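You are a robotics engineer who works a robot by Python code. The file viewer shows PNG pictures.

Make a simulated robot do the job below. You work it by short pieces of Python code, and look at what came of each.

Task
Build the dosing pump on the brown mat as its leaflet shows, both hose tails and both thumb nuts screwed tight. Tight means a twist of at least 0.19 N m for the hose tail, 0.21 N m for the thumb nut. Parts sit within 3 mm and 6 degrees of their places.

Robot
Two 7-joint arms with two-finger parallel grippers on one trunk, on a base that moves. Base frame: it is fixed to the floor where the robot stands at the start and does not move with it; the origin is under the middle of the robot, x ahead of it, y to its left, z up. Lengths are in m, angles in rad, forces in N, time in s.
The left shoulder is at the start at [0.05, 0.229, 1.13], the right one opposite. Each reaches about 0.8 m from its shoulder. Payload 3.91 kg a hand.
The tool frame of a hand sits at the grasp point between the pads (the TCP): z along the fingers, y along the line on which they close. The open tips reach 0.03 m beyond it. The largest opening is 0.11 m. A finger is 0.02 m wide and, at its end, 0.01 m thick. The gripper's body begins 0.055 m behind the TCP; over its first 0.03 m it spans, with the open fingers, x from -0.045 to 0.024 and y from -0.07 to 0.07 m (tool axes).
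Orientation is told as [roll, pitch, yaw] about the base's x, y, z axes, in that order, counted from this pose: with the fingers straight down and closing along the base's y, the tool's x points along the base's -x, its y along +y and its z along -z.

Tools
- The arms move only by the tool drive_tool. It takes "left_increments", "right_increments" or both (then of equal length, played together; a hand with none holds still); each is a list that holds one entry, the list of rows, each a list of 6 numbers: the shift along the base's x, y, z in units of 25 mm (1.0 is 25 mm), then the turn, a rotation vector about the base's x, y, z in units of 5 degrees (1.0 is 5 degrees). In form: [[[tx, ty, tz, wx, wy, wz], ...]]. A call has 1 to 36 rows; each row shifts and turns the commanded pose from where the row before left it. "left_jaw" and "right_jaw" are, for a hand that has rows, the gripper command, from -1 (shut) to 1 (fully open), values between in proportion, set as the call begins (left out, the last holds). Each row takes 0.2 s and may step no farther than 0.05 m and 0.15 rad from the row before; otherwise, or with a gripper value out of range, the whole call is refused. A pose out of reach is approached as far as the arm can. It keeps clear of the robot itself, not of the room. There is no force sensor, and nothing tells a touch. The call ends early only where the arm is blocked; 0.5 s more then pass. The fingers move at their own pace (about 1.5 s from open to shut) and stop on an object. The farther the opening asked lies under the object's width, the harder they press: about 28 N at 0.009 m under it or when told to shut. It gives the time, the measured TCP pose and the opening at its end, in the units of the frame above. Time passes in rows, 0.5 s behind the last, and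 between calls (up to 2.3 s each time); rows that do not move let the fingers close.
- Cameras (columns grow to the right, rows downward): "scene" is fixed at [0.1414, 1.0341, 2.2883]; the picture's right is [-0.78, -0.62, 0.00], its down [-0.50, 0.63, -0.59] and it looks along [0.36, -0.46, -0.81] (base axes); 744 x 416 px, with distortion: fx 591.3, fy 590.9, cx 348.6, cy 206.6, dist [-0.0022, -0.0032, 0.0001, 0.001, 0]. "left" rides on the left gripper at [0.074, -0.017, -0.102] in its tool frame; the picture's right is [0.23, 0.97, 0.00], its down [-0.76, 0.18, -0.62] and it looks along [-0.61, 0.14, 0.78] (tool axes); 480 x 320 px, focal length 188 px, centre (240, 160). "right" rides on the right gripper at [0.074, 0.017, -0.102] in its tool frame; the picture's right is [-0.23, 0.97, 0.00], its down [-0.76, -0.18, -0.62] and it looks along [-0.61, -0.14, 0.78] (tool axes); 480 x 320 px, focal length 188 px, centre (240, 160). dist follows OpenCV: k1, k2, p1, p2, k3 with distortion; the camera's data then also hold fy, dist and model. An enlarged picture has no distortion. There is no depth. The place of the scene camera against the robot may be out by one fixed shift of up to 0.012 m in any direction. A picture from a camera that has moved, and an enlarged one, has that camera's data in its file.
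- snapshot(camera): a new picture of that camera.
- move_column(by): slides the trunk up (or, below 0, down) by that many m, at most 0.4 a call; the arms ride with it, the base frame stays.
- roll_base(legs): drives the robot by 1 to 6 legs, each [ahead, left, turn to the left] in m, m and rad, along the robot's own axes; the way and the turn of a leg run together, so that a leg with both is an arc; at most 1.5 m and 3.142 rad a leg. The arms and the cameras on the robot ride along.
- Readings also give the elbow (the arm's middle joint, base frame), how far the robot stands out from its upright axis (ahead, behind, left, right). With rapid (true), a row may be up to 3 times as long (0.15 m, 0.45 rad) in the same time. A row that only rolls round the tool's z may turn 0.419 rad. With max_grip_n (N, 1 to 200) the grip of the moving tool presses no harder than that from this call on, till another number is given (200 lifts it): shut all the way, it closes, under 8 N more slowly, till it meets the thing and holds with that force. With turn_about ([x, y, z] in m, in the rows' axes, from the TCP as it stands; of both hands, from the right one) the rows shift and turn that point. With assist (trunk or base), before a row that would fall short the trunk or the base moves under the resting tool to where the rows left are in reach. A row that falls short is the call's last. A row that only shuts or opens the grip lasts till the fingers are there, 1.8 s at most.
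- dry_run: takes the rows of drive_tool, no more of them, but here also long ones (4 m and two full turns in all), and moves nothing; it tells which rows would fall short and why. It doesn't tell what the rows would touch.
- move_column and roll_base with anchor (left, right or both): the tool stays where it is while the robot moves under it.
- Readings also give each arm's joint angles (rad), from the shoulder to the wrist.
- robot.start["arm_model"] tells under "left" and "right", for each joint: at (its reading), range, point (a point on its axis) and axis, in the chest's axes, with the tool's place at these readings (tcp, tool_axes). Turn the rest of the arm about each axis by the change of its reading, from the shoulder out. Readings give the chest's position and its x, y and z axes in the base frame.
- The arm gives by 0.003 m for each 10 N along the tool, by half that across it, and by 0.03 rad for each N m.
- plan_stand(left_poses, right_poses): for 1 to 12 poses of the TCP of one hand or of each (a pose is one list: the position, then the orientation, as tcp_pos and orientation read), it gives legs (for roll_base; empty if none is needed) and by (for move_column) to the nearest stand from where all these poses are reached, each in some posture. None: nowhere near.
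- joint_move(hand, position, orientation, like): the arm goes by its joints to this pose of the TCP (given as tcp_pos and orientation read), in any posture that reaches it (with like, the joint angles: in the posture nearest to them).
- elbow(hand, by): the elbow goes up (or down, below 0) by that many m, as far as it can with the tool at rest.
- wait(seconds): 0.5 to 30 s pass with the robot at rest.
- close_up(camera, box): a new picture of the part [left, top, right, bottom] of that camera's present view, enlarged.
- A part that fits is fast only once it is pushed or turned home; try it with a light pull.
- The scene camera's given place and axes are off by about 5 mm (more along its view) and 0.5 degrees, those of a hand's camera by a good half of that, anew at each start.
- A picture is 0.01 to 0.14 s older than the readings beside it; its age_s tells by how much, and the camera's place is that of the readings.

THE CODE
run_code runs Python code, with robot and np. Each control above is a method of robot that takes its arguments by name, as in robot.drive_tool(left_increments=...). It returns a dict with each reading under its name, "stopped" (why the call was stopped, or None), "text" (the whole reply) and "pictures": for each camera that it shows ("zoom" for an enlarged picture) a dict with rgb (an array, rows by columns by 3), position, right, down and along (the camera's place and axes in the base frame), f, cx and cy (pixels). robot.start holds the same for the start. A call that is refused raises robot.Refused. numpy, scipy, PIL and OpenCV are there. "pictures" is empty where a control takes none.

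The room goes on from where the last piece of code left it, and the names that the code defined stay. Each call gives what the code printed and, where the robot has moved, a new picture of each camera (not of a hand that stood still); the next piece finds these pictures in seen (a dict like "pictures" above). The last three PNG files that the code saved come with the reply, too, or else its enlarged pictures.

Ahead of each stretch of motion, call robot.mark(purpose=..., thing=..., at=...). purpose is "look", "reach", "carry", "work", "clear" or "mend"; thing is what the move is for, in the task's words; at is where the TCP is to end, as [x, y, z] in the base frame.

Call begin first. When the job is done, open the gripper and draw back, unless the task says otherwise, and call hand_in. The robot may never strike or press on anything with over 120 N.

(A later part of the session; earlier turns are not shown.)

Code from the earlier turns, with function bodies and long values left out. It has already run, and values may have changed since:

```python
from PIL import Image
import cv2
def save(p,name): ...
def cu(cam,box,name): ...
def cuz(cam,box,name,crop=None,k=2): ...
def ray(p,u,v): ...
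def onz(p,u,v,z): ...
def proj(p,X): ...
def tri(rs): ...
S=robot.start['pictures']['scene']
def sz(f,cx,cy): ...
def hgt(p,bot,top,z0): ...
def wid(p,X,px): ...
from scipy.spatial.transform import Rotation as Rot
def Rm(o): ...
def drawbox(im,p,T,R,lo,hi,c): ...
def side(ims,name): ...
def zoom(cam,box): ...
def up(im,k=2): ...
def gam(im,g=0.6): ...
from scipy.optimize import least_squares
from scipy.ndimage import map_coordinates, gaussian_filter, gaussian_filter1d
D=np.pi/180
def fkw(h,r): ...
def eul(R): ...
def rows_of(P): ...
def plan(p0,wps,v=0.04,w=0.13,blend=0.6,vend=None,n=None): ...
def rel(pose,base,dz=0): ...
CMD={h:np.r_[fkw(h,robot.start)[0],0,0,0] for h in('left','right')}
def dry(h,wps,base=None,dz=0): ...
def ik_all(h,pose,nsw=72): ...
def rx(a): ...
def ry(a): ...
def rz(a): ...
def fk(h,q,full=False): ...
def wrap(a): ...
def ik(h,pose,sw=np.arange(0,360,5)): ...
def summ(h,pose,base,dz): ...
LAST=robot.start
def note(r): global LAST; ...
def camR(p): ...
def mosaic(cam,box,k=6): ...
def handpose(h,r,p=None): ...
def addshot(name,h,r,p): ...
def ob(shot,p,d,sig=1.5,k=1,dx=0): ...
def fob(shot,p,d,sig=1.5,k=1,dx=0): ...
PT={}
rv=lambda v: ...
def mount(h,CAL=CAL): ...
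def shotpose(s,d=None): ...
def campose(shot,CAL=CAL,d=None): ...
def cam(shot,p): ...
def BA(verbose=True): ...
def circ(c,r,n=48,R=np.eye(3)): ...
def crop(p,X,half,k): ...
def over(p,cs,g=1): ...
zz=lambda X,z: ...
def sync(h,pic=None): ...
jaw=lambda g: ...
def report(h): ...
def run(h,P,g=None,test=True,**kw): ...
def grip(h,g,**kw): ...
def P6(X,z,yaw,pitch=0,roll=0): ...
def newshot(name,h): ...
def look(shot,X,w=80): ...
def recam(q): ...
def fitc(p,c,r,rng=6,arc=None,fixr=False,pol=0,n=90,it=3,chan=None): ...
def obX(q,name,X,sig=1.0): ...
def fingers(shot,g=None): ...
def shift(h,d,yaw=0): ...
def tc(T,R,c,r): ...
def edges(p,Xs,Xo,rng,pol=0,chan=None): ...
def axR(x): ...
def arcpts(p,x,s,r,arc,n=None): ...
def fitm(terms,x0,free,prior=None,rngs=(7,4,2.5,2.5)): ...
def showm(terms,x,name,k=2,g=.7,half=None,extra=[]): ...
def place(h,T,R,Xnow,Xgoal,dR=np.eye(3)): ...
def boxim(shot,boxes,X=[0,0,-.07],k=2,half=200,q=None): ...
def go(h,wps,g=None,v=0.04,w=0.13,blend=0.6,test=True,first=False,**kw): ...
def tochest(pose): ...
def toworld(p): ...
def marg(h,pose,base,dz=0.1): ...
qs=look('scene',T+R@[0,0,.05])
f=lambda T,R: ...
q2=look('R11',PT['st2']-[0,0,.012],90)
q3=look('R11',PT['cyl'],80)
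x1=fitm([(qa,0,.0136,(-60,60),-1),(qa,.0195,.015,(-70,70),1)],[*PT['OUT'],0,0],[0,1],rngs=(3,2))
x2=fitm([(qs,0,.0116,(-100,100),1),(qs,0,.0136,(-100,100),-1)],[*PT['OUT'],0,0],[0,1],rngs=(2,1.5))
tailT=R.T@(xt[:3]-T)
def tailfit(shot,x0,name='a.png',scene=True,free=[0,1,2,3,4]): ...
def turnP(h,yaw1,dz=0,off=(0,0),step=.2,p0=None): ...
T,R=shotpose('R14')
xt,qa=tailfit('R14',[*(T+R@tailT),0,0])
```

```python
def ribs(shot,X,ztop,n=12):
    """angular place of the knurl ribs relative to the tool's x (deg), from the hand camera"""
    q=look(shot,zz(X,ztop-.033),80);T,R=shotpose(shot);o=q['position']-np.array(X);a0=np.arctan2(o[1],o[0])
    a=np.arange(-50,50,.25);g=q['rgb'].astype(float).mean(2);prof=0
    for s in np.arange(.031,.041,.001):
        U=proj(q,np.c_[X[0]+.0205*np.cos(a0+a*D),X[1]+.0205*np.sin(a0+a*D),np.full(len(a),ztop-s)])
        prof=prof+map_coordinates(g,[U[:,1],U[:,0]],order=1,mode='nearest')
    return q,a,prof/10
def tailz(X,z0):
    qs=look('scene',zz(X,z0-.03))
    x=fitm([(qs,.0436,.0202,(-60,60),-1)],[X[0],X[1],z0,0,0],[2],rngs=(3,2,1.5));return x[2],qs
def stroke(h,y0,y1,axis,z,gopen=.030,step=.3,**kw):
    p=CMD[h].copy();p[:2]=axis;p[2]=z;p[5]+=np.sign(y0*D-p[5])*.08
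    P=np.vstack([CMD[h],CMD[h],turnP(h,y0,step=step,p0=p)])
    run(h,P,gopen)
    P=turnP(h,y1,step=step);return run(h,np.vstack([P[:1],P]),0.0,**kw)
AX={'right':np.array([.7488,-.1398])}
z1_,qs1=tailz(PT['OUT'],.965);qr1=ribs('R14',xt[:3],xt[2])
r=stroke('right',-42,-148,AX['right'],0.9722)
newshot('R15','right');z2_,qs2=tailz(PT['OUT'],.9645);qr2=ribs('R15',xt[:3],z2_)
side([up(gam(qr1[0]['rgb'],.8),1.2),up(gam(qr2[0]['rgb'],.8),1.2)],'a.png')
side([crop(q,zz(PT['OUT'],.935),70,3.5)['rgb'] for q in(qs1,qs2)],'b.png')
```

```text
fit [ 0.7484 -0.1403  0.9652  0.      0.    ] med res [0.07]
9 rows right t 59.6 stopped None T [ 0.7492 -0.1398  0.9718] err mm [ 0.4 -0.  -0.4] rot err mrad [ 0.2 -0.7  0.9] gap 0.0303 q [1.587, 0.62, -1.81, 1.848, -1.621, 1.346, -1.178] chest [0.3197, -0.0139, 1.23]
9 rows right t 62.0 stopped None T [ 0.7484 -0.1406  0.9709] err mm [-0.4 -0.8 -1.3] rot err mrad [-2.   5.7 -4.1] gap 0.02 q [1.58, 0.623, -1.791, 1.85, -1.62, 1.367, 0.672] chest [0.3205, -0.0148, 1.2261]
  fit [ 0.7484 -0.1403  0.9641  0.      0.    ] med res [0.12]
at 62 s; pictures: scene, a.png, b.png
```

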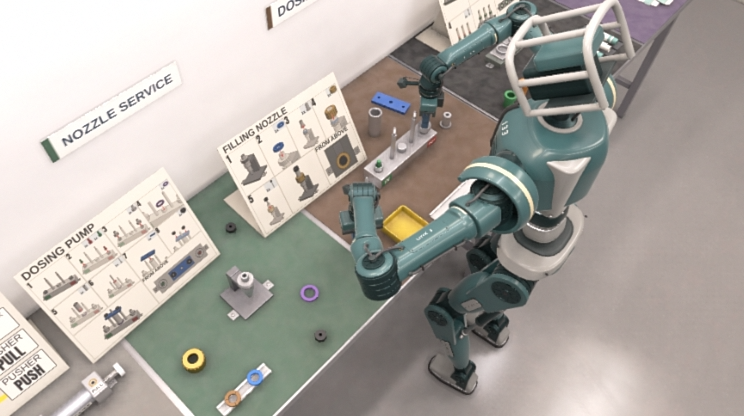

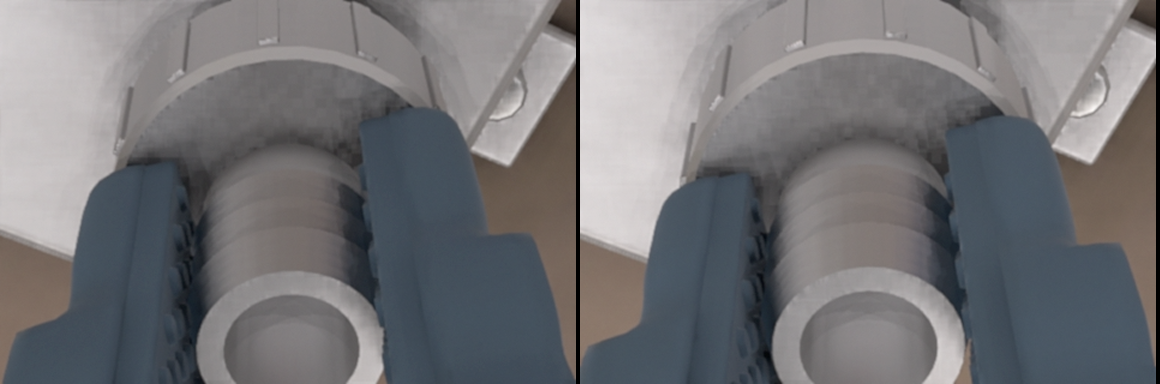

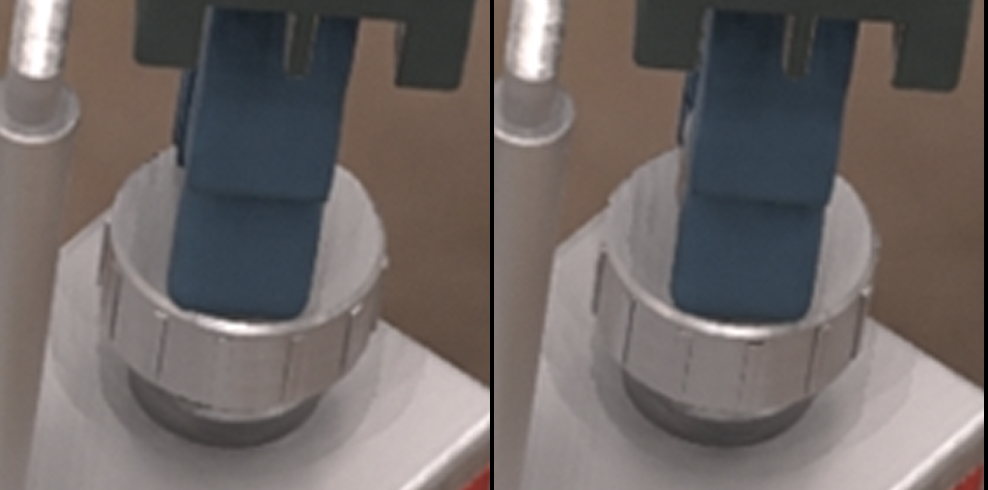

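```python
def lag(h):
    r=LAST;e1=Rot.from_matrix(Rm(r[h+'_orientation'])@Rm(CMD[h][3:]).T).as_rotvec()[2];e2=Rot.from_matrix(fkw(h,r)[1]@Rm(CMD[h][3:]).T).as_rotvec()[2]
    return round(e1*1e3,1),round(e2*1e3,1)
zs=[z1_,z2_];ims=[];ims2=[]
for i in range(3):
    r=stroke('right',-42,-148,AX['right'],zs[-1]+.0068,max_grip_n=16)
    newshot('tmp','right');z,qs=tailz(PT['OUT'],zs[-1]-.0007);zs.append(z);print('lag',lag('right'),'z',np.round(zs,4))
    ims.append(ribs('tmp',xt[:3],z)[0]['rgb']);ims2.append(crop(qs,zz(PT['OUT'],.935),70,3.4)['rgb'])
    if zs[-2]-zs[-1]<.0005 or lag('right')[0]>5: break
side(ims,'a.png');side(ims2,'b.png')
```

```text
9 rows right t 64.5 stopped None T [ 0.7487 -0.1401  0.9707] err mm [-0.1 -0.3 -0.2] rot err mrad [-2.9 -2.7  2.1] gap 0.0303 q [1.576, 0.621, -1.799, 1.852, -1.634, 1.354, -1.176] chest [0.3203, -0.0146, 1.2297]
9 rows right t 67.1 stopped None T [ 0.7476 -0.1405  0.9697] err mm [-1.2 -0.7 -1.2] rot err mrad [-2.4  3.1 -5.2] gap 0.0205 q [1.555, 0.625, -1.772, 1.85, -1.639, 1.375, 0.675] chest [0.3198, -0.0151, 1.2272]
  fit [ 0.7484 -0.1403  0.9634  0.      0.    ] med res [0.26]
lag (np.float64(-5.9), np.float64(-3.7)) z [0.9652 0.9641 0.9634]
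9 rows right t 69.5 stopped None T [ 0.7481 -0.1396  0.9684] err mm [-0.7  0.2 -1.8] rot err mrad [-1.1 -4.4 -1. ] gap 0.0299 q [1.585, 0.618, -1.81, 1.855, -1.632, 1.346, -1.169] chest [0.3201, -0.0149, 1.227]
9 rows right t 72.4 stopped None T [ 0.7489 -0.14    0.9696] err mm [ 0.1 -0.2 -0.6] rot err mrad [ 1.8 -2.2  0.2] gap 0.019 q [1.571, 0.623, -1.791, 1.852, -1.635, 1.358, 0.674] chest [0.3203, -0.0156, 1.2282]
  fit [ 0.7484 -0.1403  0.9632  0.      0.    ] med res [0.19]
lag (np.float64(0.1), np.float64(0.5)) z [0.9652 0.9641 0.9634 0.9632]
at 72 s; pictures: scene, a.png, b.png
```

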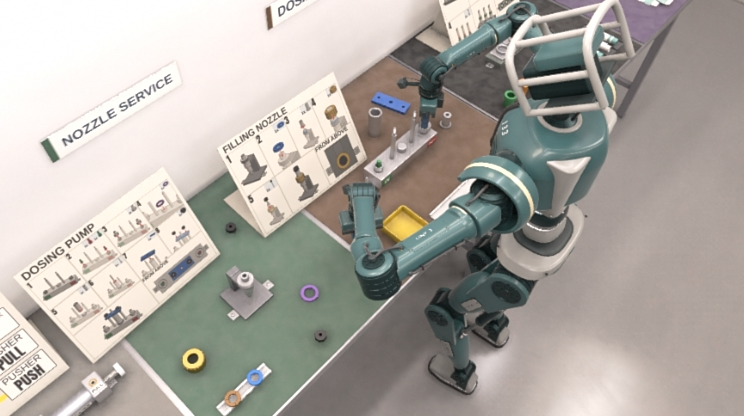

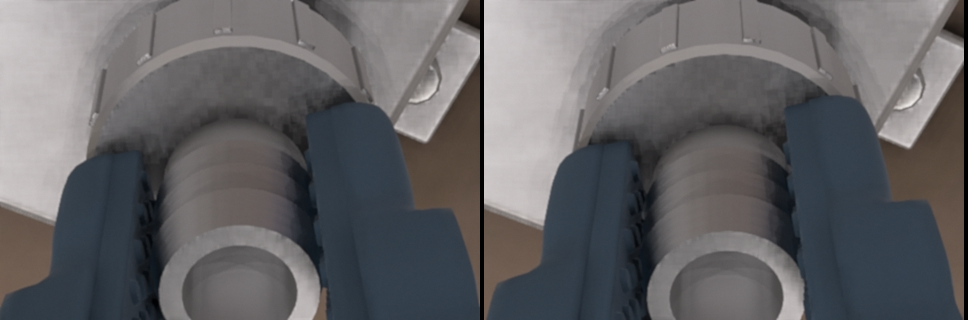

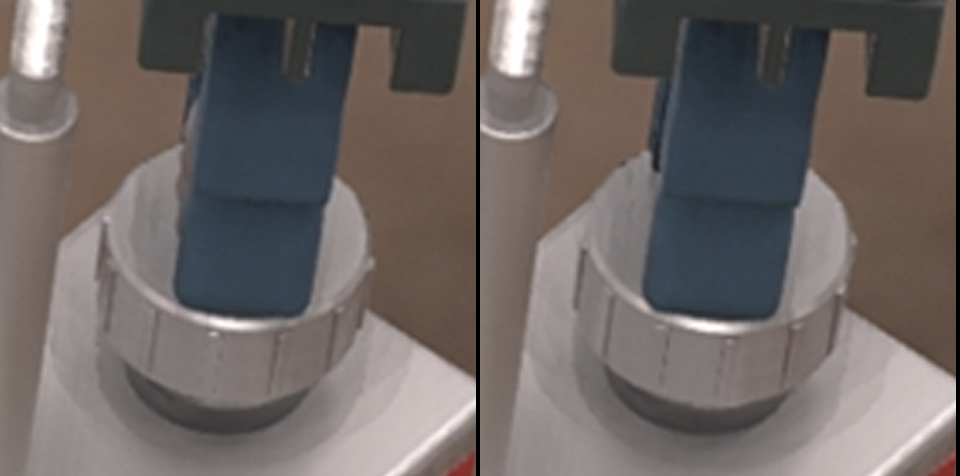

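```python
def unwrap_(q,X,ztop,r=.0208,s=(.025,.044),A=55,a0=None):
    o=q['position']-np.array(X);a0=np.arctan2(o[1],o[0]) if a0 is None else a0
    a=a0+np.arange(-A,A,.125)*D;ss=np.arange(s[0],s[1],.0002)
    P=np.stack([X[0]+r*np.cos(a)[None]+0*ss[:,None],X[1]+r*np.sin(a)[None]+0*ss[:,None],ztop-ss[:,None]+0*a[None]],-1)
    U=proj(q,P).astype(np.float32);im=cv2.remap(q['rgb'],U[...,0],U[...,1],cv2.INTER_CUBIC)
    return im,a
def ribphase(shot,X,z,n=12):
    q=look(shot,zz(X,z-.025),90)
    x=fitm([(q,0,.0067,(-180,180),1)],[X[0],X[1],z,0,0],[0,1],rngs=(7,3,2))
    im,a=unwrap_(q,x[:3],z);g=im.astype(float).mean(2)
    band=g[12:32];band=band-gaussian_filter1d(band,24,axis=1);pr=np.maximum(band,0).max(0)**2
    w=np.hanning(len(a))**.5;c=(pr*w*np.exp(1j*n*a)).sum();ph=(np.angle(c)/n/D)%(360/n)
    im=np.ascontiguousarray(im)
    for k in range(-24,24):
        u=(wrap((ph+k*360/n)*D-a[len(a)//2])/D+55)*8
        if 0<u<len(a): cv2.line(im,(int(u),0),(int(u),10),(255,0,0),1)
    return ph,im
ph,im=ribphase('tmp',PT['OUT'],zs[-1]);phs=[ph];ims=[im];print(ph)
for i in range(2):
    r=stroke('right',-42,-148,AX['right'],zs[-1]+.0068,max_grip_n=16)
    newshot('tmp','right');z,qs=tailz(PT['OUT'],zs[-1]-.0005);zs.append(z);ph,im=ribphase('tmp',PT['OUT'],z);phs.append(ph);ims.append(im)
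    adv=(phs[-2]-phs[-1])%30;print('lag',lag('right'),'z',np.round(zs,4),'advance mod 30',round(adv,1))
    if abs(adv-15)>4: break
Image.fromarray(np.vstack(ims)).save('a.png')
```

```text
fit [ 0.7469 -0.1411  0.9632  0.      0.    ] med res [0.64]
9.75540466103771
9 rows right t 74.9 stopped None T [ 0.7492 -0.1403  0.9702] err mm [ 0.4 -0.5  0.2] rot err mrad [ 2.1 -1.8  3.7] gap 0.0303 q [1.581, 0.621, -1.801, 1.85, -1.627, 1.349, -1.18] chest [0.3201, -0.0155, 1.2285]
9 rows right t 77.9 stopped None T [ 0.7486 -0.1406  0.969 ] err mm [-0.2 -0.8 -0.9] rot err mrad [1.7 2.4 1.9] gap 0.0204 q [1.557, 0.627, -1.777, 1.85, -1.639, 1.368, 0.668] chest [0.3206, -0.0146, 1.2284]
  fit [ 0.7484 -0.1403  0.9628  0.      0.    ] med res [0.01]
  fit [ 0.7478 -0.1407  0.9628  0.      0.    ] med res [0.26]
lag (np.float64(2.1), np.float64(1.4)) z [0.9652 0.9641 0.9634 0.9632 0.9628] advance mod 30 13.7
9 rows right t 80.4 stopped None T [ 0.7491 -0.1404  0.9691] err mm [ 0.3 -0.6 -0.5] rot err mrad [ 1.4 -2.4  3.1] gap 0.03 q [1.587, 0.62, -1.815, 1.85, -1.625, 1.34, -1.178] chest [0.321, -0.0151, 1.2288]
9 rows right t 83.8 stopped None T [ 0.7486 -0.1409  0.9673] err mm [-0.2 -1.1 -2.3] rot err mrad [ 1.2 -1.2  1.1] gap 0.0203 q [1.553, 0.625, -1.784, 1.848, -1.646, 1.36, 0.672] chest [0.3195, -0.0155, 1.2298]
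  fit [ 0.7484 -0.1403  0.9623  0.      0.    ] med res [0.21]
  fit [ 0.7487 -0.1408  0.9623  0.      0.    ] med res [0.21]
lag (np.float64(2.1), np.float64(-1.0)) z [0.9652 0.9641 0.9634 0.9632 0.9628 0.9623] advance mod 30 17.0
at 84 s; pictures: scene, a.png
```

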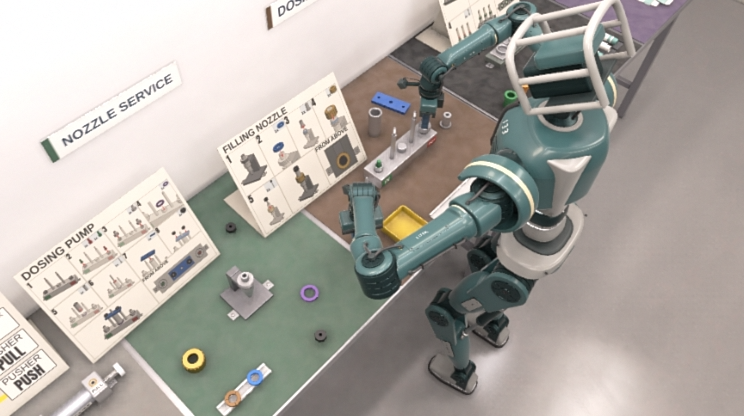

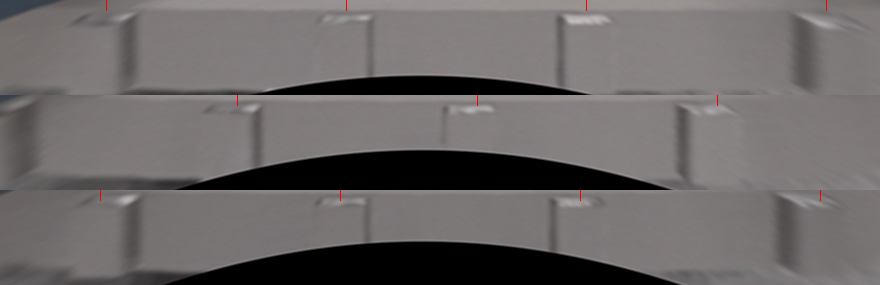

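```python
import io,contextlib
def quiet(fn,*a,**k):
    with contextlib.redirect_stdout(io.StringIO()): return fn(*a,**k)
def screw(h,X,y0,y1,zs,phs,n,grip_n=16,useScene=True):
    ims=[]
    for i in range(n):
        r=quiet(stroke,h,y0,y1,AX[h],zs[-1]+.0068,max_grip_n=grip_n)
        newshot('tmp',h)
        z=quiet(tailz,X,zs[-1]-.0005)[0] if useScene else zs[-1]-.00058
        zs.append(z);ph,im=quiet(ribphase,'tmp',X,z);phs.append(ph);ims.append(im)
        adv=(phs[-2]-phs[-1])%30;print('t',r['t'],r['stopped'],'gap',r[h+'_finger_gap'],'lag',lag(h),'z',round(z,4),'advance mod 30',round(adv,1))
        if abs(adv-15.3)>3.5 or r['stopped'] or lag(h)[0]>6: break
    Image.fromarray(np.vstack(ims)).save('a.png')
screw('right',PT['OUT'],-42,-148,zs,phs,4)
```

```text
t 90.0 None gap 0.0192 lag (np.float64(2.1), np.float64(3.5)) z 0.9616 advance mod 30 14.6
t 95.4 None gap 0.0193 lag (np.float64(-1.9), np.float64(0.1)) z 0.9611 advance mod 30 28.8
at 95 s; pictures: scene, a.png
```

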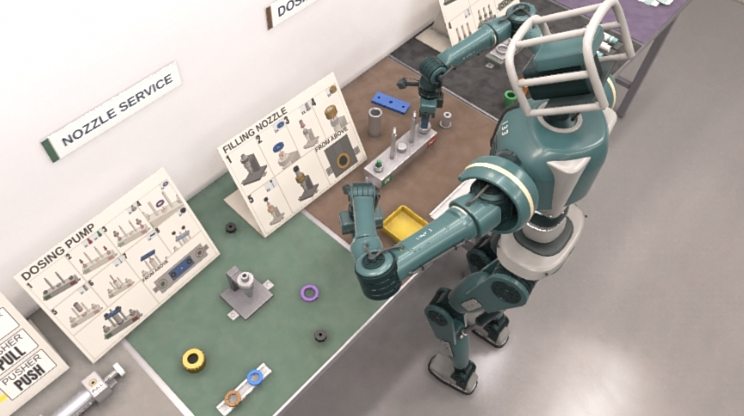

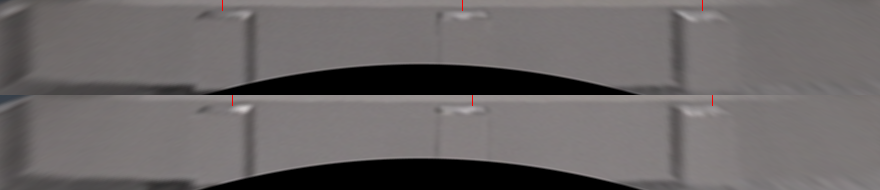

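```python
def tiles(shot,Xs):
    out=[]
    for X in Xs:
        q=look(shot,X,80);out.append((X,q))
    return out
def retiles(h,tl):
    out=[]
    for X,q in tl:
        k=q['f']/188.1;l=240-q['cx']/k;t=160-q['cy']/k
        out.append(zoom(h,[l,t,l+80,t+80*320/480]))
    return out
def motion(shot,tl,new,half=55):
    """small 6-dof change of the hand from image shifts of static points"""
    uv=[]
    for (X,q),p in zip(tl,new):
        u,v=np.round(proj(q,X)).astype(int);u=np.clip(u,half+16,480-half-16);v=np.clip(v,half+16,320-half-16)
        g=lambda im:(lambda a:gaussian_filter(a,1.2)-gaussian_filter(a,8))(np.log(im.astype(np.float32).mean(2)+10))
        a=g(q['rgb'])[v-half:v+half,u-half:u+half];b=g(p['rgb'])[v-half-15:v+half+15,u-half-15:u+half+15]
        m=cv2.matchTemplate(b,a,cv2.TM_CCOEFF_NORMED);j,i=np.unravel_index(m.argmax(),m.shape);j=np.clip(j,1,29);i=np.clip(i,1,29)
        sp=lambda l,c,r:.5*(l-r)/(l-2*c+r)
        uv.append([i-15+sp(*m[j,i-1:i+2])-(p['cx']-q['cx']),j-15+sp(*m[j-1:j+2,i])-(p['cy']-q['cy']),m.max()])
    uv=np.array(uv);T,R=shotpose(shot)
    def res(d):
        o=[]
        for (X,q),s in zip(tl,uv):
            Xn=T+rv(d[3:]).T@(X-T-d[:3]);o+=list((proj(q,Xn)-proj(q,X)-s[:2])/.25)
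        return np.r_[o,d[:3]/.002,d[3:5]/.005]
    so=least_squares(res,np.zeros(6),loss='soft_l1',x_scale=1e-3);sd=np.sqrt(np.diag(np.linalg.inv(so.jac.T@so.jac)))
    print('shift mm',(so.x[:3]*1e3).round(2),'turn mrad',(so.x[3:]*1e3).round(2),'+-',(sd[5]*1e3).round(2),'rms',so.fun.std().round(2),'match',uv[:,2].round(2))
    return so.x
sd=BA(False);u_=(PT['IN']-PT['OUT']);u_/=np.linalg.norm(u_);n_=np.array([u_[1],-u_[0],0])
blk=lambda a,b,z=.9075:zz(PT['boss']+u_*a+n_*b,z)
FE_R=[PT['boss'],PT['sh2'],PT['guide'],blk(-.135,.034),blk(.046,0),PT['st2']]
tl=tiles('tmp',FE_R);side([cv2.resize(over(q,[X[None]]),(240,160)) for X,q in tl],'a.png')
r=grip('right',0.030)
d=motion('tmp',tl,retiles('right',tl))
```

```text
1 rows right t 95.9 stopped None T [ 0.7493 -0.1399  0.9679] err mm [ 0.5 -0.1 -0.5] rot err mrad [-1.3  3.7 -1.9] gap 0.03 q [1.557, 0.621, -1.775, 1.843, -1.637, 1.372, 0.67] chest [0.3198, -0.0155, 1.2278]
shift mm [-1.57  0.62 -1.33] turn mrad [-4.31 -9.3   0.12] +- 0.38 rms 17.93 match [0.91 0.98 0.98 0.98 0.98 0.98]
at 96 s; pictures: scene, right, a.png
```

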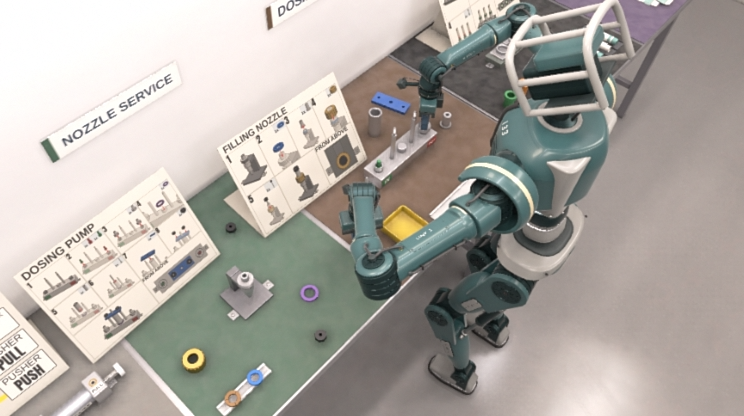

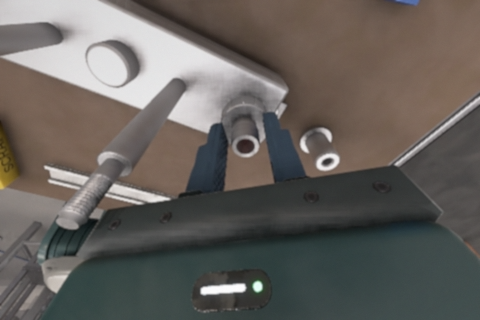

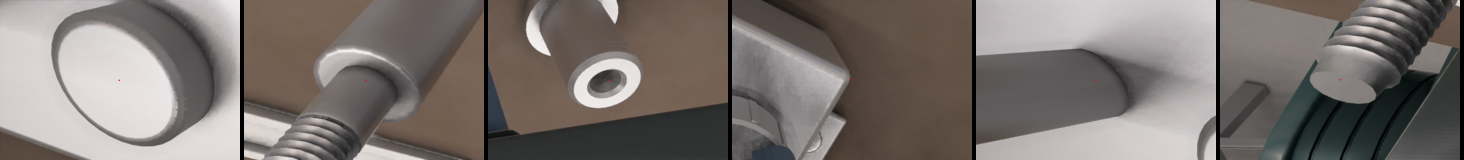

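```python
def motion(shot,tl,new,half=50,sr=50):
    uv=[]
    for (X,q),p in zip(tl,new):
        u,v=np.round(proj(q,X)).astype(int);u=np.clip(u,half+sr+1,480-half-sr-1);v=np.clip(v,half+sr+1,320-half-sr-1)
        g=lambda im:(lambda a:gaussian_filter(a,1.2)-gaussian_filter(a,8))(np.log(im.astype(np.float32).mean(2)+10))
        a=g(q['rgb'])[v-half:v+half,u-half:u+half];b=g(p['rgb'])[v-half-sr:v+half+sr,u-half-sr:u+half+sr]
        m=cv2.matchTemplate(b,a,cv2.TM_CCOEFF_NORMED);j,i=np.unravel_index(m.argmax(),m.shape);j=np.clip(j,1,2*sr-1);i=np.clip(i,1,2*sr-1)
        sp=lambda l,c,r:.5*(l-r)/(l-2*c+r)
        uv.append([i-sr+sp(*m[j,i-1:i+2])-(p['cx']-q['cx']),j-sr+sp(*m[j-1:j+2,i])-(p['cy']-q['cy']),m.max()])
    uv=np.array(uv);T,R=shotpose(shot)
    def res(d):
        o=[]
        for (X,q),s in zip(tl,uv):
            Xn=T+rv(d[3:]).T@(X-T-d[:3]);o+=list((proj(q,Xn)-proj(q,X)-s[:2])/.25)
        return np.r_[o,d[:3]/.002,d[3:5]/.005]
    so=least_squares(res,np.zeros(6),loss='soft_l1',x_scale=1e-3);sd=np.sqrt(np.diag(np.linalg.inv(so.jac.T@so.jac)))
    print(uv.round(2).tolist());print('shift mm',(so.x[:3]*1e3).round(2),'turn mrad',(so.x[3:]*1e3).round(2),'+-',(sd[5]*1e3).round(2),'res',so.fun[:2*len(tl)].round(1))
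    return so.x
new=retiles('right',tl);d=motion('tmp',tl,new)
```

```text
[[11.77, 1.25, 0.51], [1.02, 1.45, 0.98], [7.32, 0.16, 0.99], [3.91, -4.44, 0.98], [-11.31, -7.29, 0.98], [-11.3, 6.28, 0.99]]
shift mm [-1.56  0.62 -1.33] turn mrad [-4.42 -9.29 -0.  ] +- 0.38 res [-66.7 -26.7  -8.6 -19.9  -0.4  -0.6  11.6   2.9   0.8   1.7   0.9   0.8]
at 96 s; pictures: 330_zoom.png, 331_zoom.png, 332_zoom.png
```

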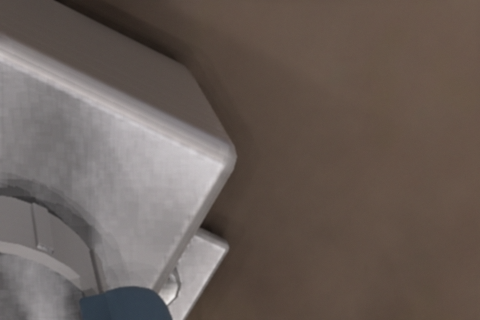

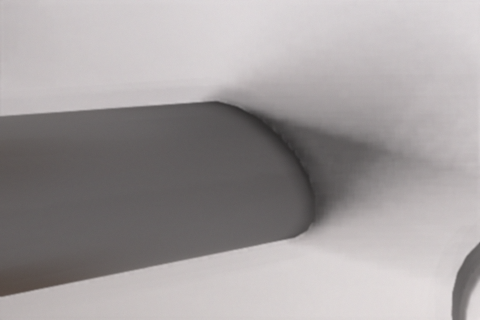

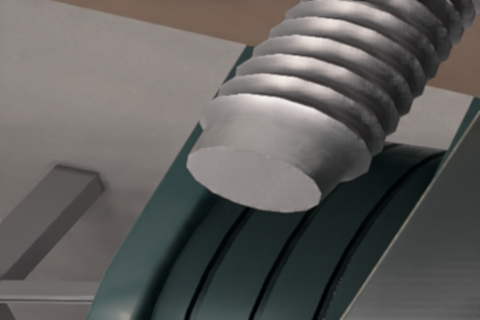

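```python
newshot('tmp','right');ph0,im0=quiet(ribphase,'tmp',PT['OUT'],zs[-1])
r=stroke('right',-105,-148,AX['right'],zs[-1]+.0063,step=.13,max_grip_n=200)
newshot('tmp','right');z,qs=tailz(PT['OUT'],zs[-1]);ph,im=quiet(ribphase,'tmp',PT['OUT'],z)
print('lag',lag('right'),'z',round(z,4),'advance mod 30',round((ph0-ph)%30,1))
Image.fromarray(np.vstack([im0,im])).save('a.png');side([crop(qs,zz(PT['OUT'],.935),70,3.4)['rgb']],'b.png')
```

```text
9 rows right t 98.1 stopped None T [ 0.7488 -0.1398  0.9676] err mm [ 0.  -0.   0.2] rot err mrad [-0.9 -1.3  0.1] gap 0.03 q [1.58, 0.618, -1.806, 1.848, -1.63, 1.347, -0.075] chest [0.3198, -0.0155, 1.2281]
8 rows right t 100.5 stopped None T [ 0.7488 -0.1404  0.9673] err mm [-0.  -0.6 -0.1] rot err mrad [ 0.3 -1.2 -1.1] gap 0.0191 q [1.555, 0.623, -1.777, 1.848, -1.644, 1.368, 0.674] chest [0.32, -0.0153, 1.2281]
  fit [ 0.7484 -0.1405  0.9608  0.      0.    ] med res [0.05]
lag (np.float64(-0.9), np.float64(-1.4)) z 0.9608 advance mod 30 13.4
at 100 s; pictures: scene, right, a.png, b.png
```

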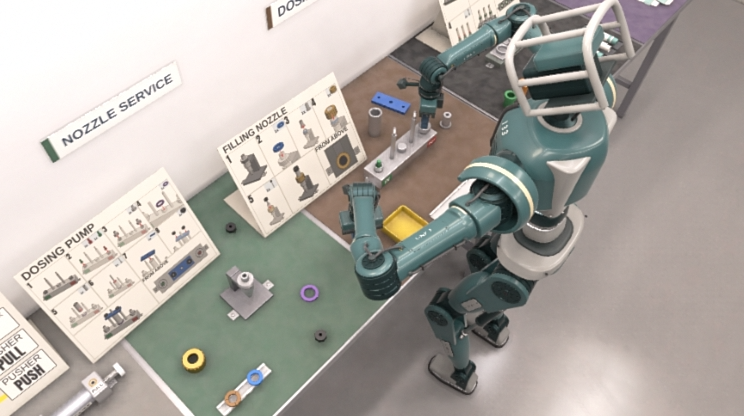

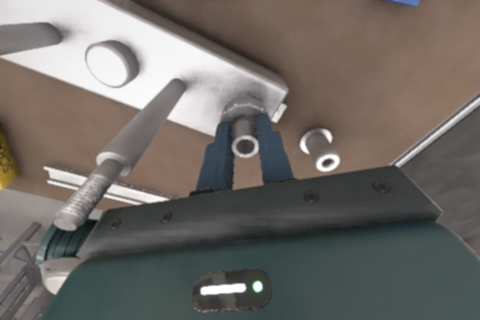

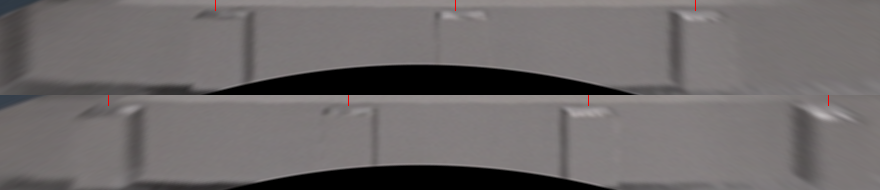

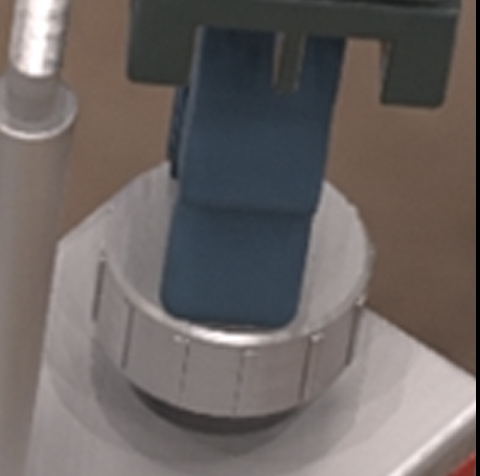

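```python
zs.append(z);phs.append(ph)
screw('right',PT['OUT'],-42,-148,zs,phs,4,grip_n=200)
```

```text
t 105.3 None gap 0.0199 lag (np.float64(-1.9), np.float64(-1.6)) z 0.9601 advance mod 30 16.3
t 110.2 None gap 0.0193 lag (np.float64(-3.9), np.float64(-4.9)) z 0.9597 advance mod 30 19.8
at 110 s; pictures: scene, a.png
```

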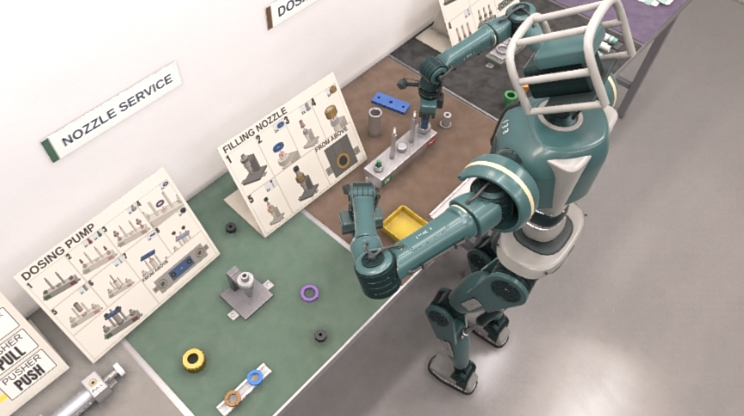

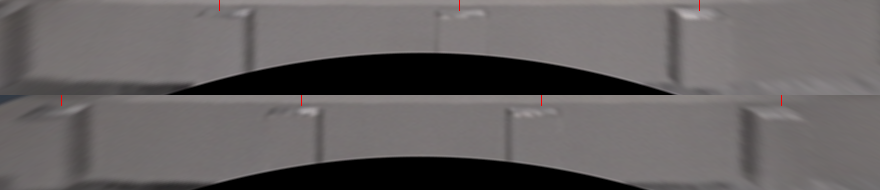

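```python
ph0,im0=quiet(ribphase,'tmp',PT['OUT'],zs[-1])
r=stroke('right',-105,-148,AX['right'],zs[-1]+.0063,step=.13,max_grip_n=200)
newshot('tmp','right');z,qs=tailz(PT['OUT'],zs[-1]);ph,im=quiet(ribphase,'tmp',PT['OUT'],z);zs.append(z);phs.append(ph)
print('lag',lag('right'),'z',round(z,4),'advance mod 30',round((ph0-ph)%30,1))
Image.fromarray(np.vstack([im0,im])).save('a.png');side([crop(qs,zz(PT['OUT'],.935),70,3.4)['rgb']],'b.png')
```

```text
9 rows right t 112.6 stopped None T [ 0.7498 -0.1407  0.9668] err mm [ 1.  -0.9  0.8] rot err mrad [-3.9 -1.   2. ] gap 0.0302 q [1.55, 0.618, -1.785, 1.841, -1.651, 1.36, -0.079] chest [0.3208, -0.0158, 1.2316]
8 rows right t 115.0 stopped None T [ 0.7496 -0.1409  0.9659] err mm [ 0.8 -1.1 -0.1] rot err mrad [-2.8  3.3  3.8] gap 0.0203 q [1.553, 0.62, -1.782, 1.841, -1.642, 1.365, 0.665] chest [0.3205, -0.0154, 1.2278]
  fit [ 0.7484 -0.1405  0.9596  0.      0.    ] med res [0.14]
lag (np.float64(4.1), np.float64(3.2)) z 0.9596 advance mod 30 14.6
at 115 s; pictures: scene, a.png, b.png
```

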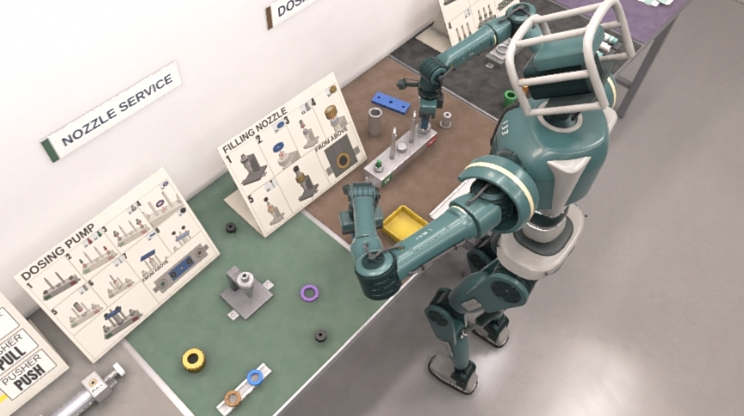

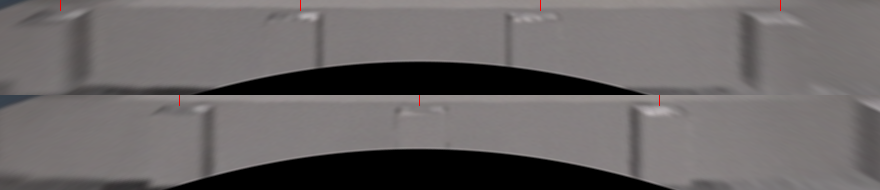

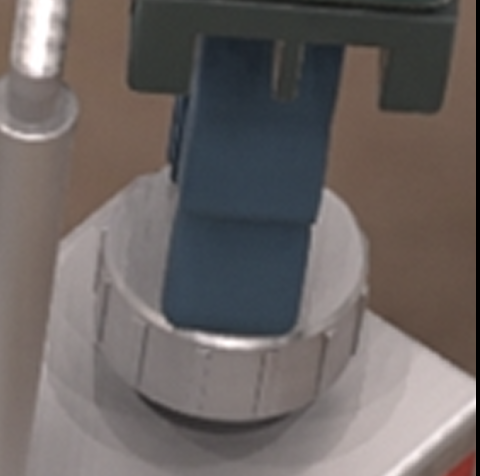

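```python
def ribphase(shot,X,z,n=12):
    q=look(shot,zz(X,z-.03),100)
    x=fitm([(q,0,.0067,(-180,180),1)],[X[0],X[1],z,0,0],[0,1],rngs=(7,3,2))
    im,a=unwrap_(q,x[:3],z);g=im.astype(float).mean(2)
    band=g[10:34];band=band-gaussian_filter1d(band,30,axis=1);pr=np.clip(band,0,12).max(0)
    w=np.hanning(len(a))**.5;c=((pr-pr.mean())*w*np.exp(1j*n*a)).sum();ph=(np.angle(c)/n/D)%(360/n)
    im=np.ascontiguousarray(im)
    for k in range(-24,24):
        u=(wrap((ph+k*360/n)*D-a[len(a)//2])/D+55)*8
        if 0<u<len(a): cv2.line(im,(int(u),0),(int(u),10),(255,0,0),1)
    return ph,im
def back(h,y0,axis,z,gopen=.030,step=.3):
    p=CMD[h].copy();p[:2]=axis;p[2]=z;p[5]+=np.sign(y0*D-p[5])*.05
    return run(h,np.vstack([CMD[h],CMD[h],CMD[h],turnP(h,y0,step=step,p0=p)]),gopen)
def fwd(h,y1,step=.3,dz=0,**kw):
    P=turnP(h,y1,dz,step=step);return run(h,np.vstack([P[:1],P[:1],P]),0.0,**kw)
def screw(h,X,y0,y1,zs,phs,n,useScene=True,step=.3):
    ims=[]
    for i in range(n):
        quiet(back,h,y0,AX[h],zs[-1]+.0063)
        newshot('tmp',h);pa,im=quiet(ribphase,'tmp',X,zs[-1]);ims.append(im)
        r=quiet(fwd,h,y1,step)
        newshot('tmp',h)
        z=quiet(tailz,X,zs[-1]-.0004)[0] if useScene else zs[-1]-.00058
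        zs.append(z);ph,im=quiet(ribphase,'tmp',X,z);ims.append(im)
        adv=(pa-ph)%30;print('t',r['t'],r['stopped'],'gap',r[h+'_finger_gap'],'lag',lag(h),'z',round(z,4),'moved on return',round((phs[-1]-pa+15)%30-15,1),'advance mod 30',round(adv,1));phs.append(ph)
        if abs((adv-(y0-y1)+15)%30-15)>4 or r['stopped'] or lag(h)[0]>8: break
    Image.fromarray(np.vstack(ims)).save('a.png')
phs[-1]=quiet(ribphase,'tmp',PT['OUT'],zs[-1])[0]
screw('right',PT['OUT'],-42,-148,zs,phs,3)
```

```text
t 120.7 None gap 0.0203 lag (np.float64(2.1), np.float64(2.6)) z 0.9596 moved on return -0.2 advance mod 30 29.5
at 121 s; pictures: scene, a.png
```

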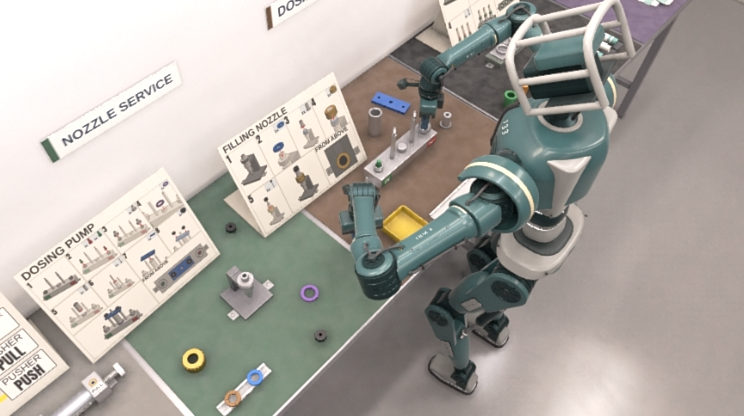

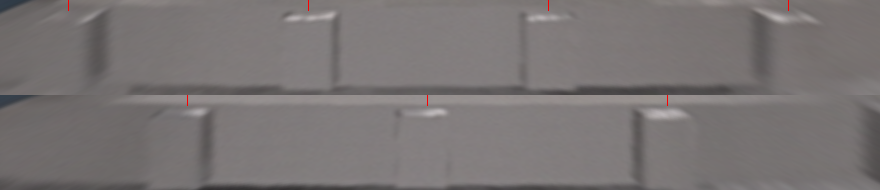

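```python
def fshift(q0,q1,X,half=25,sr=14):
    u,v=np.round(proj(q0,X)).astype(int)
    g=lambda im:(lambda a:gaussian_filter(a,1)-gaussian_filter(a,6))(np.log(im.astype(np.float32).mean(2)+10))
    a=g(q0['rgb'])[v-half:v+half,u-half:u+half];b=g(q1['rgb'])[v-half-sr:v+half+sr,u-half-sr:u+half+sr]
    m=cv2.matchTemplate(b,a,cv2.TM_CCOEFF_NORMED);j,i=np.unravel_index(m.argmax(),m.shape);sp=lambda l,c,r:.5*(l-r)/(l-2*c+r)
    s=np.array([i-sr+sp(*m[j,i-1:i+2])-(q1['cx']-q0['cx']),j-sr+sp(*m[j-1:j+2,i])-(q1['cy']-q0['cy'])])
    J=proj(q0,X+[0,0,.001])-proj(q0,X);return s.round(2),'dz mm',round(s@J/(J@J),2),m.max().round(2)
newshot('tmp','right');T0,R0_=shotpose('tmp');Xh=T0+R0_@[0,-.055,-.06]
Xh=max([T0+R0_@[0,s*.055,-.06] for s in(-1,1)],key=lambda X:X[1])
q0=look('scene',zz(PT['OUT'],.98));h0=look('tmp',zz(PT['OUT'],.95),80)
P=np.array([CMD['right']]*3+[shift('right',[0,0,.002*k]) for k in(1,2,3)])
r=run('right',P,0.0,max_grip_n=12)
q1=look('scene',zz(PT['OUT'],.98));newshot('tmp','right');h1=look('tmp',zz(PT['OUT'],.95),80)
print('hand',fshift(q0,q1,Xh),'tail z',quiet(tailz,PT['OUT'],zs[-1])[0].round(4),'readings dz',(shotpose('tmp')[0]-T0).round(4))
side([crop(q,zz(PT['OUT'],.98),130,2)['rgb'] for q in(q0,q1)],'a.png');side([h0['rgb'],h1['rgb']],'b.png')
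```

```text
5 rows right t 122.0 stopped None T [ 0.7488 -0.1397  0.9683] err mm [-0.   0.1 -3.6] rot err mrad [-0.3 -0.5  2.6] gap 0.0205 q [1.564, 0.623, -1.789, 1.85, -1.639, 1.358, 0.67] chest [0.3209, -0.0147, 1.2296]
hand (array([ 0.63, -3.25]), 'dz mm', np.float64(2.26), np.float32(0.96)) tail z 0.9596 readings dz [-0.0007  0.0008  0.0015]
at 122 s; pictures: scene, a.png, b.png
```

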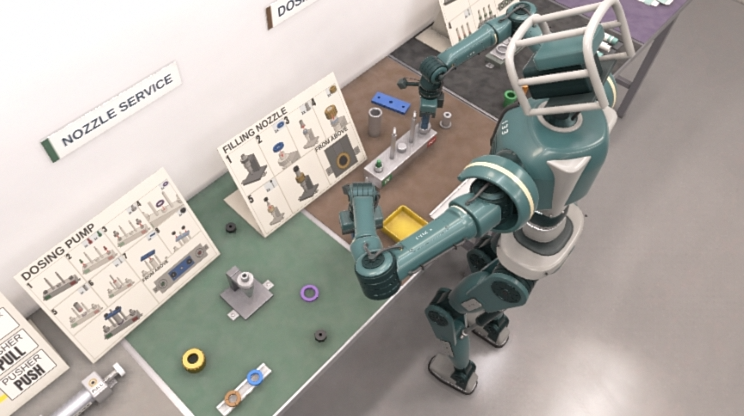

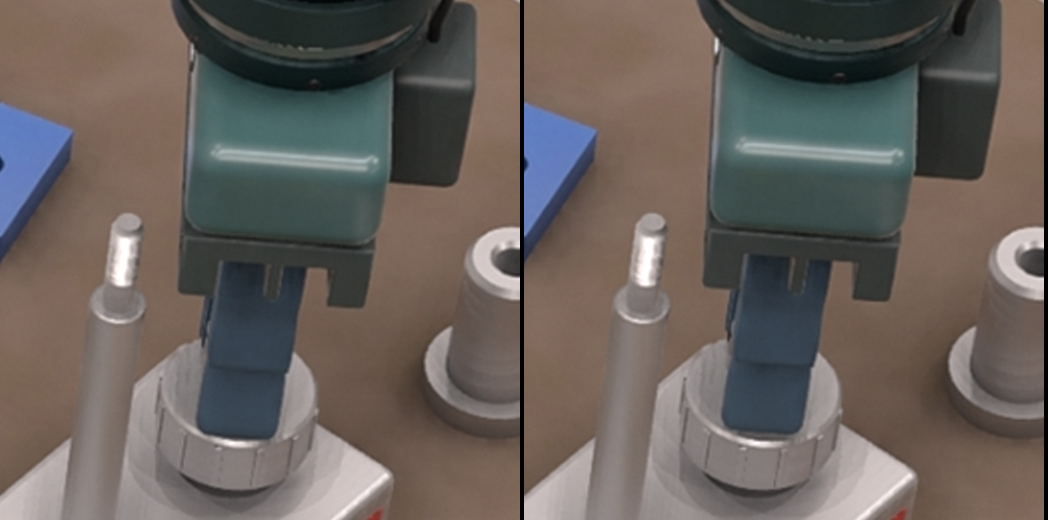

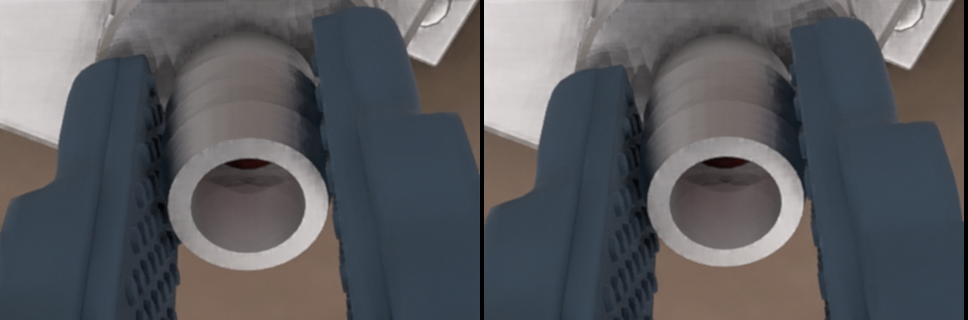

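```python
def back(h,y0,axis,z,gopen=.030,step=.3,nw=2):
    p=CMD[h].copy();p[:2]=axis;z0=p[2];small=abs(z-z0)<.004
    if small: p[2]=z
    p[5]+=np.sign(y0*D-p[5])*.05
    return run(h,np.vstack([CMD[h]]*(nw+1)+[turnP(h,y0,0 if small else z-z0,step=step if small else .14,p0=p)]),gopen)
r=back('right',-100,AX['right'],.9525,gopen=.052,nw=3)
newshot('tmp','right');T,R=shotpose('tmp');qa=look('tmp',zz(PT['OUT'],.935),130);qs=look('scene',zz(PT['OUT'],.96))
pa,im0=quiet(ribphase,'tmp',PT['OUT'],zs[-1]);print(pa)
side([up(over(qa,[(zz(PT['OUT'],.9596),.0067),(zz(PT['OUT'],.9322),.0202),fingers('tmp')],.8),1.5),crop(qs,zz(PT['OUT'],.97),150,1.6)['rgb']],'a.png');Image.fromarray(im0).save('b.png')
```

```text
11 rows right t 125.0 stopped None T [ 0.749  -0.14    0.9518] err mm [ 0.2 -0.2 -0.7] rot err mrad [-2.9  2.5 -2.5] gap 0.0514 q [1.536, 0.613, -1.808, 1.831, -1.667, 1.332, -0.164] chest [0.3204, -0.0147, 1.2297]
19.38613035471996
at 125 s; pictures: scene, right, a.png, b.png
```

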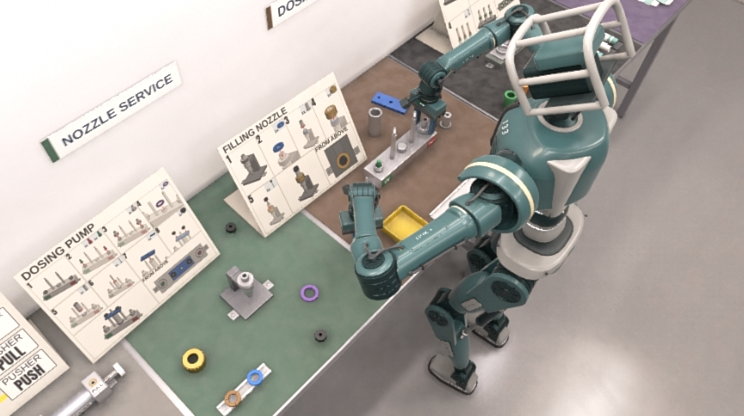

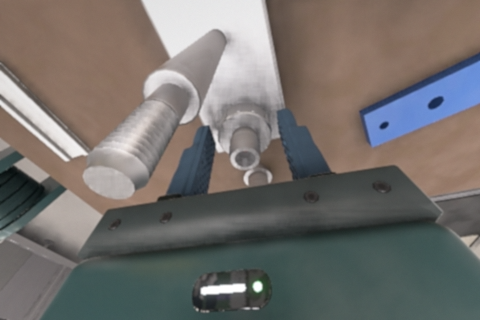

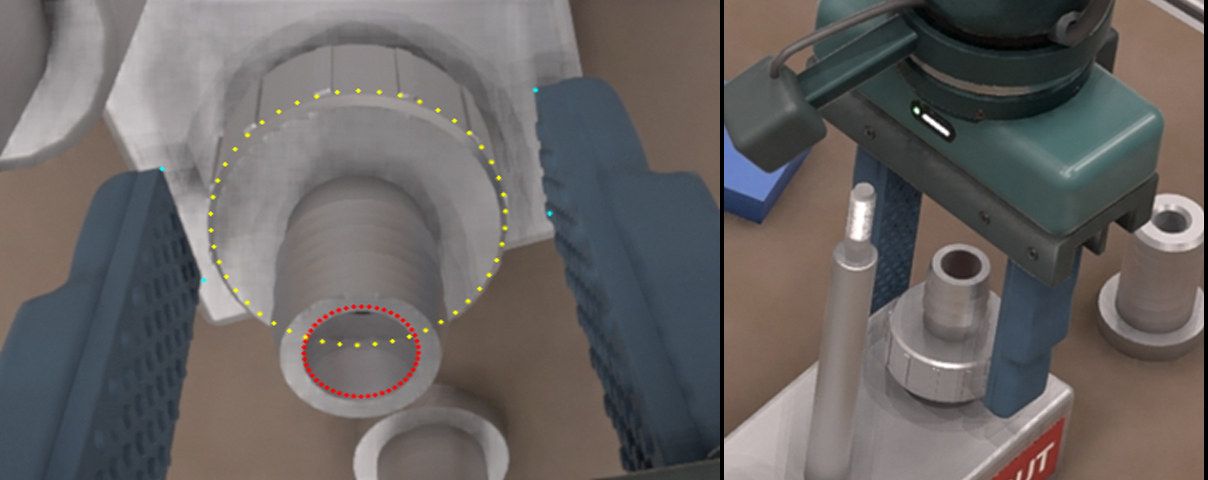

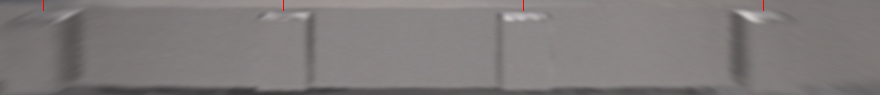

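```python
l0=lag('right')
P=turnP('right',-122,step=.08);r=run('right',np.vstack([P[:1]]*4+[P]),0.0,max_grip_n=22)
newshot('tmp','right');ph,im=quiet(ribphase,'tmp',PT['OUT'],zs[-1]);z,qs=tailz(PT['OUT'],zs[-1])
print('lag',l0,lag('right'),'z',round(z,4),'advance',round((pa-ph+4)%30-4,1));Image.fromarray(np.vstack([im0,im])).save('b.png')
```

```text
10 rows right t 127.8 stopped None T [ 0.7494 -0.1397  0.952 ] err mm [ 0.6  0.1 -0.5] rot err mrad [-0.6 -0.1  7.3] gap 0.0405 q [1.525, 0.614, -1.798, 1.831, -1.674, 1.335, 0.211] chest [0.321, -0.0149, 1.2313]
  fit [ 0.7484 -0.1405  0.9595  0.      0.    ] med res [0.06]
lag (np.float64(-2.7), np.float64(-2.1)) (np.float64(7.3), np.float64(7.2)) z 0.9595 advance 0.1
at 128 s; pictures: scene, right, b.png
```

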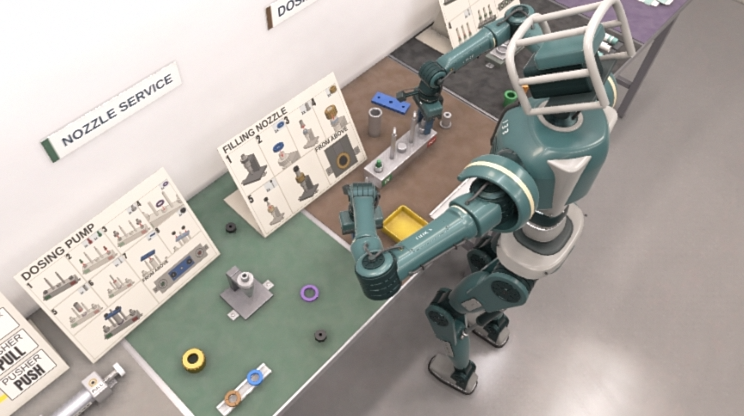

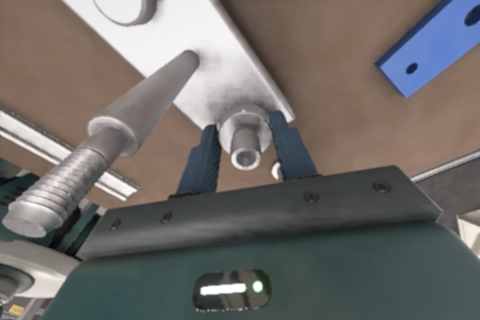

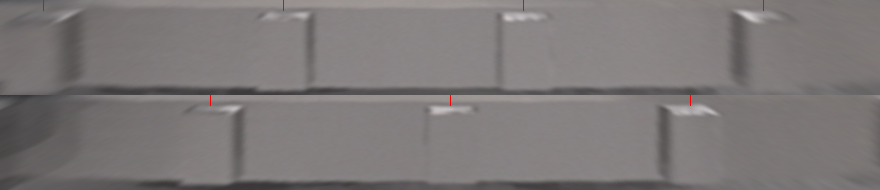

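```python
l1=lag('right');robot.mark(purpose='clear',thing='hose tail',at=[0.80,-0.29,1.10])
r=grip('right',0.056,max_grip_n=200);print('spring-back',l1,lag('right'))
r=go('right',[P6(CMD['right'],1.03,-118),P6([.755,-.19],1.08,-105),P6([.80,-.29],1.10,-70)],v=[.03,.04,.04])
newshot('R16','right');SCN=cam('scene',S)
qp=look('scene',[.92,-.21,.875]);Image.fromarray(up(qp['rgb'],1.5)).save('a.png')
qh=look('R16',[.92,-.21,.875],140);Image.fromarray(up(qh['rgb'],2)).save('b.png')
```

```text
1 rows right t 128.3 stopped None T [ 0.7493 -0.1397  0.9521] err mm [ 0.5  0.1 -0.4] rot err mrad [ 1.5 -0.7 -1.8] gap 0.0565 q [1.525, 0.614, -1.798, 1.831, -1.674, 1.335, 0.22] chest [0.3209, -0.0149, 1.2313]
spring-back (np.float64(7.3), np.float64(7.2)) (np.float64(-1.7), np.float64(-1.9))
12 rows right t 131.1 stopped None T [ 0.7992 -0.2904  1.0994] err mm [-0.8 -0.4 -0.6] rot err mrad [0.  2.5 0.8] gap 0.0565 q [1.766, 0.923, -1.649, 1.679, -1.442, 1.637, -1.168] chest [0.32, -0.0151, 1.2294]
at 131 s; pictures: scene, right, a.png, b.png
```

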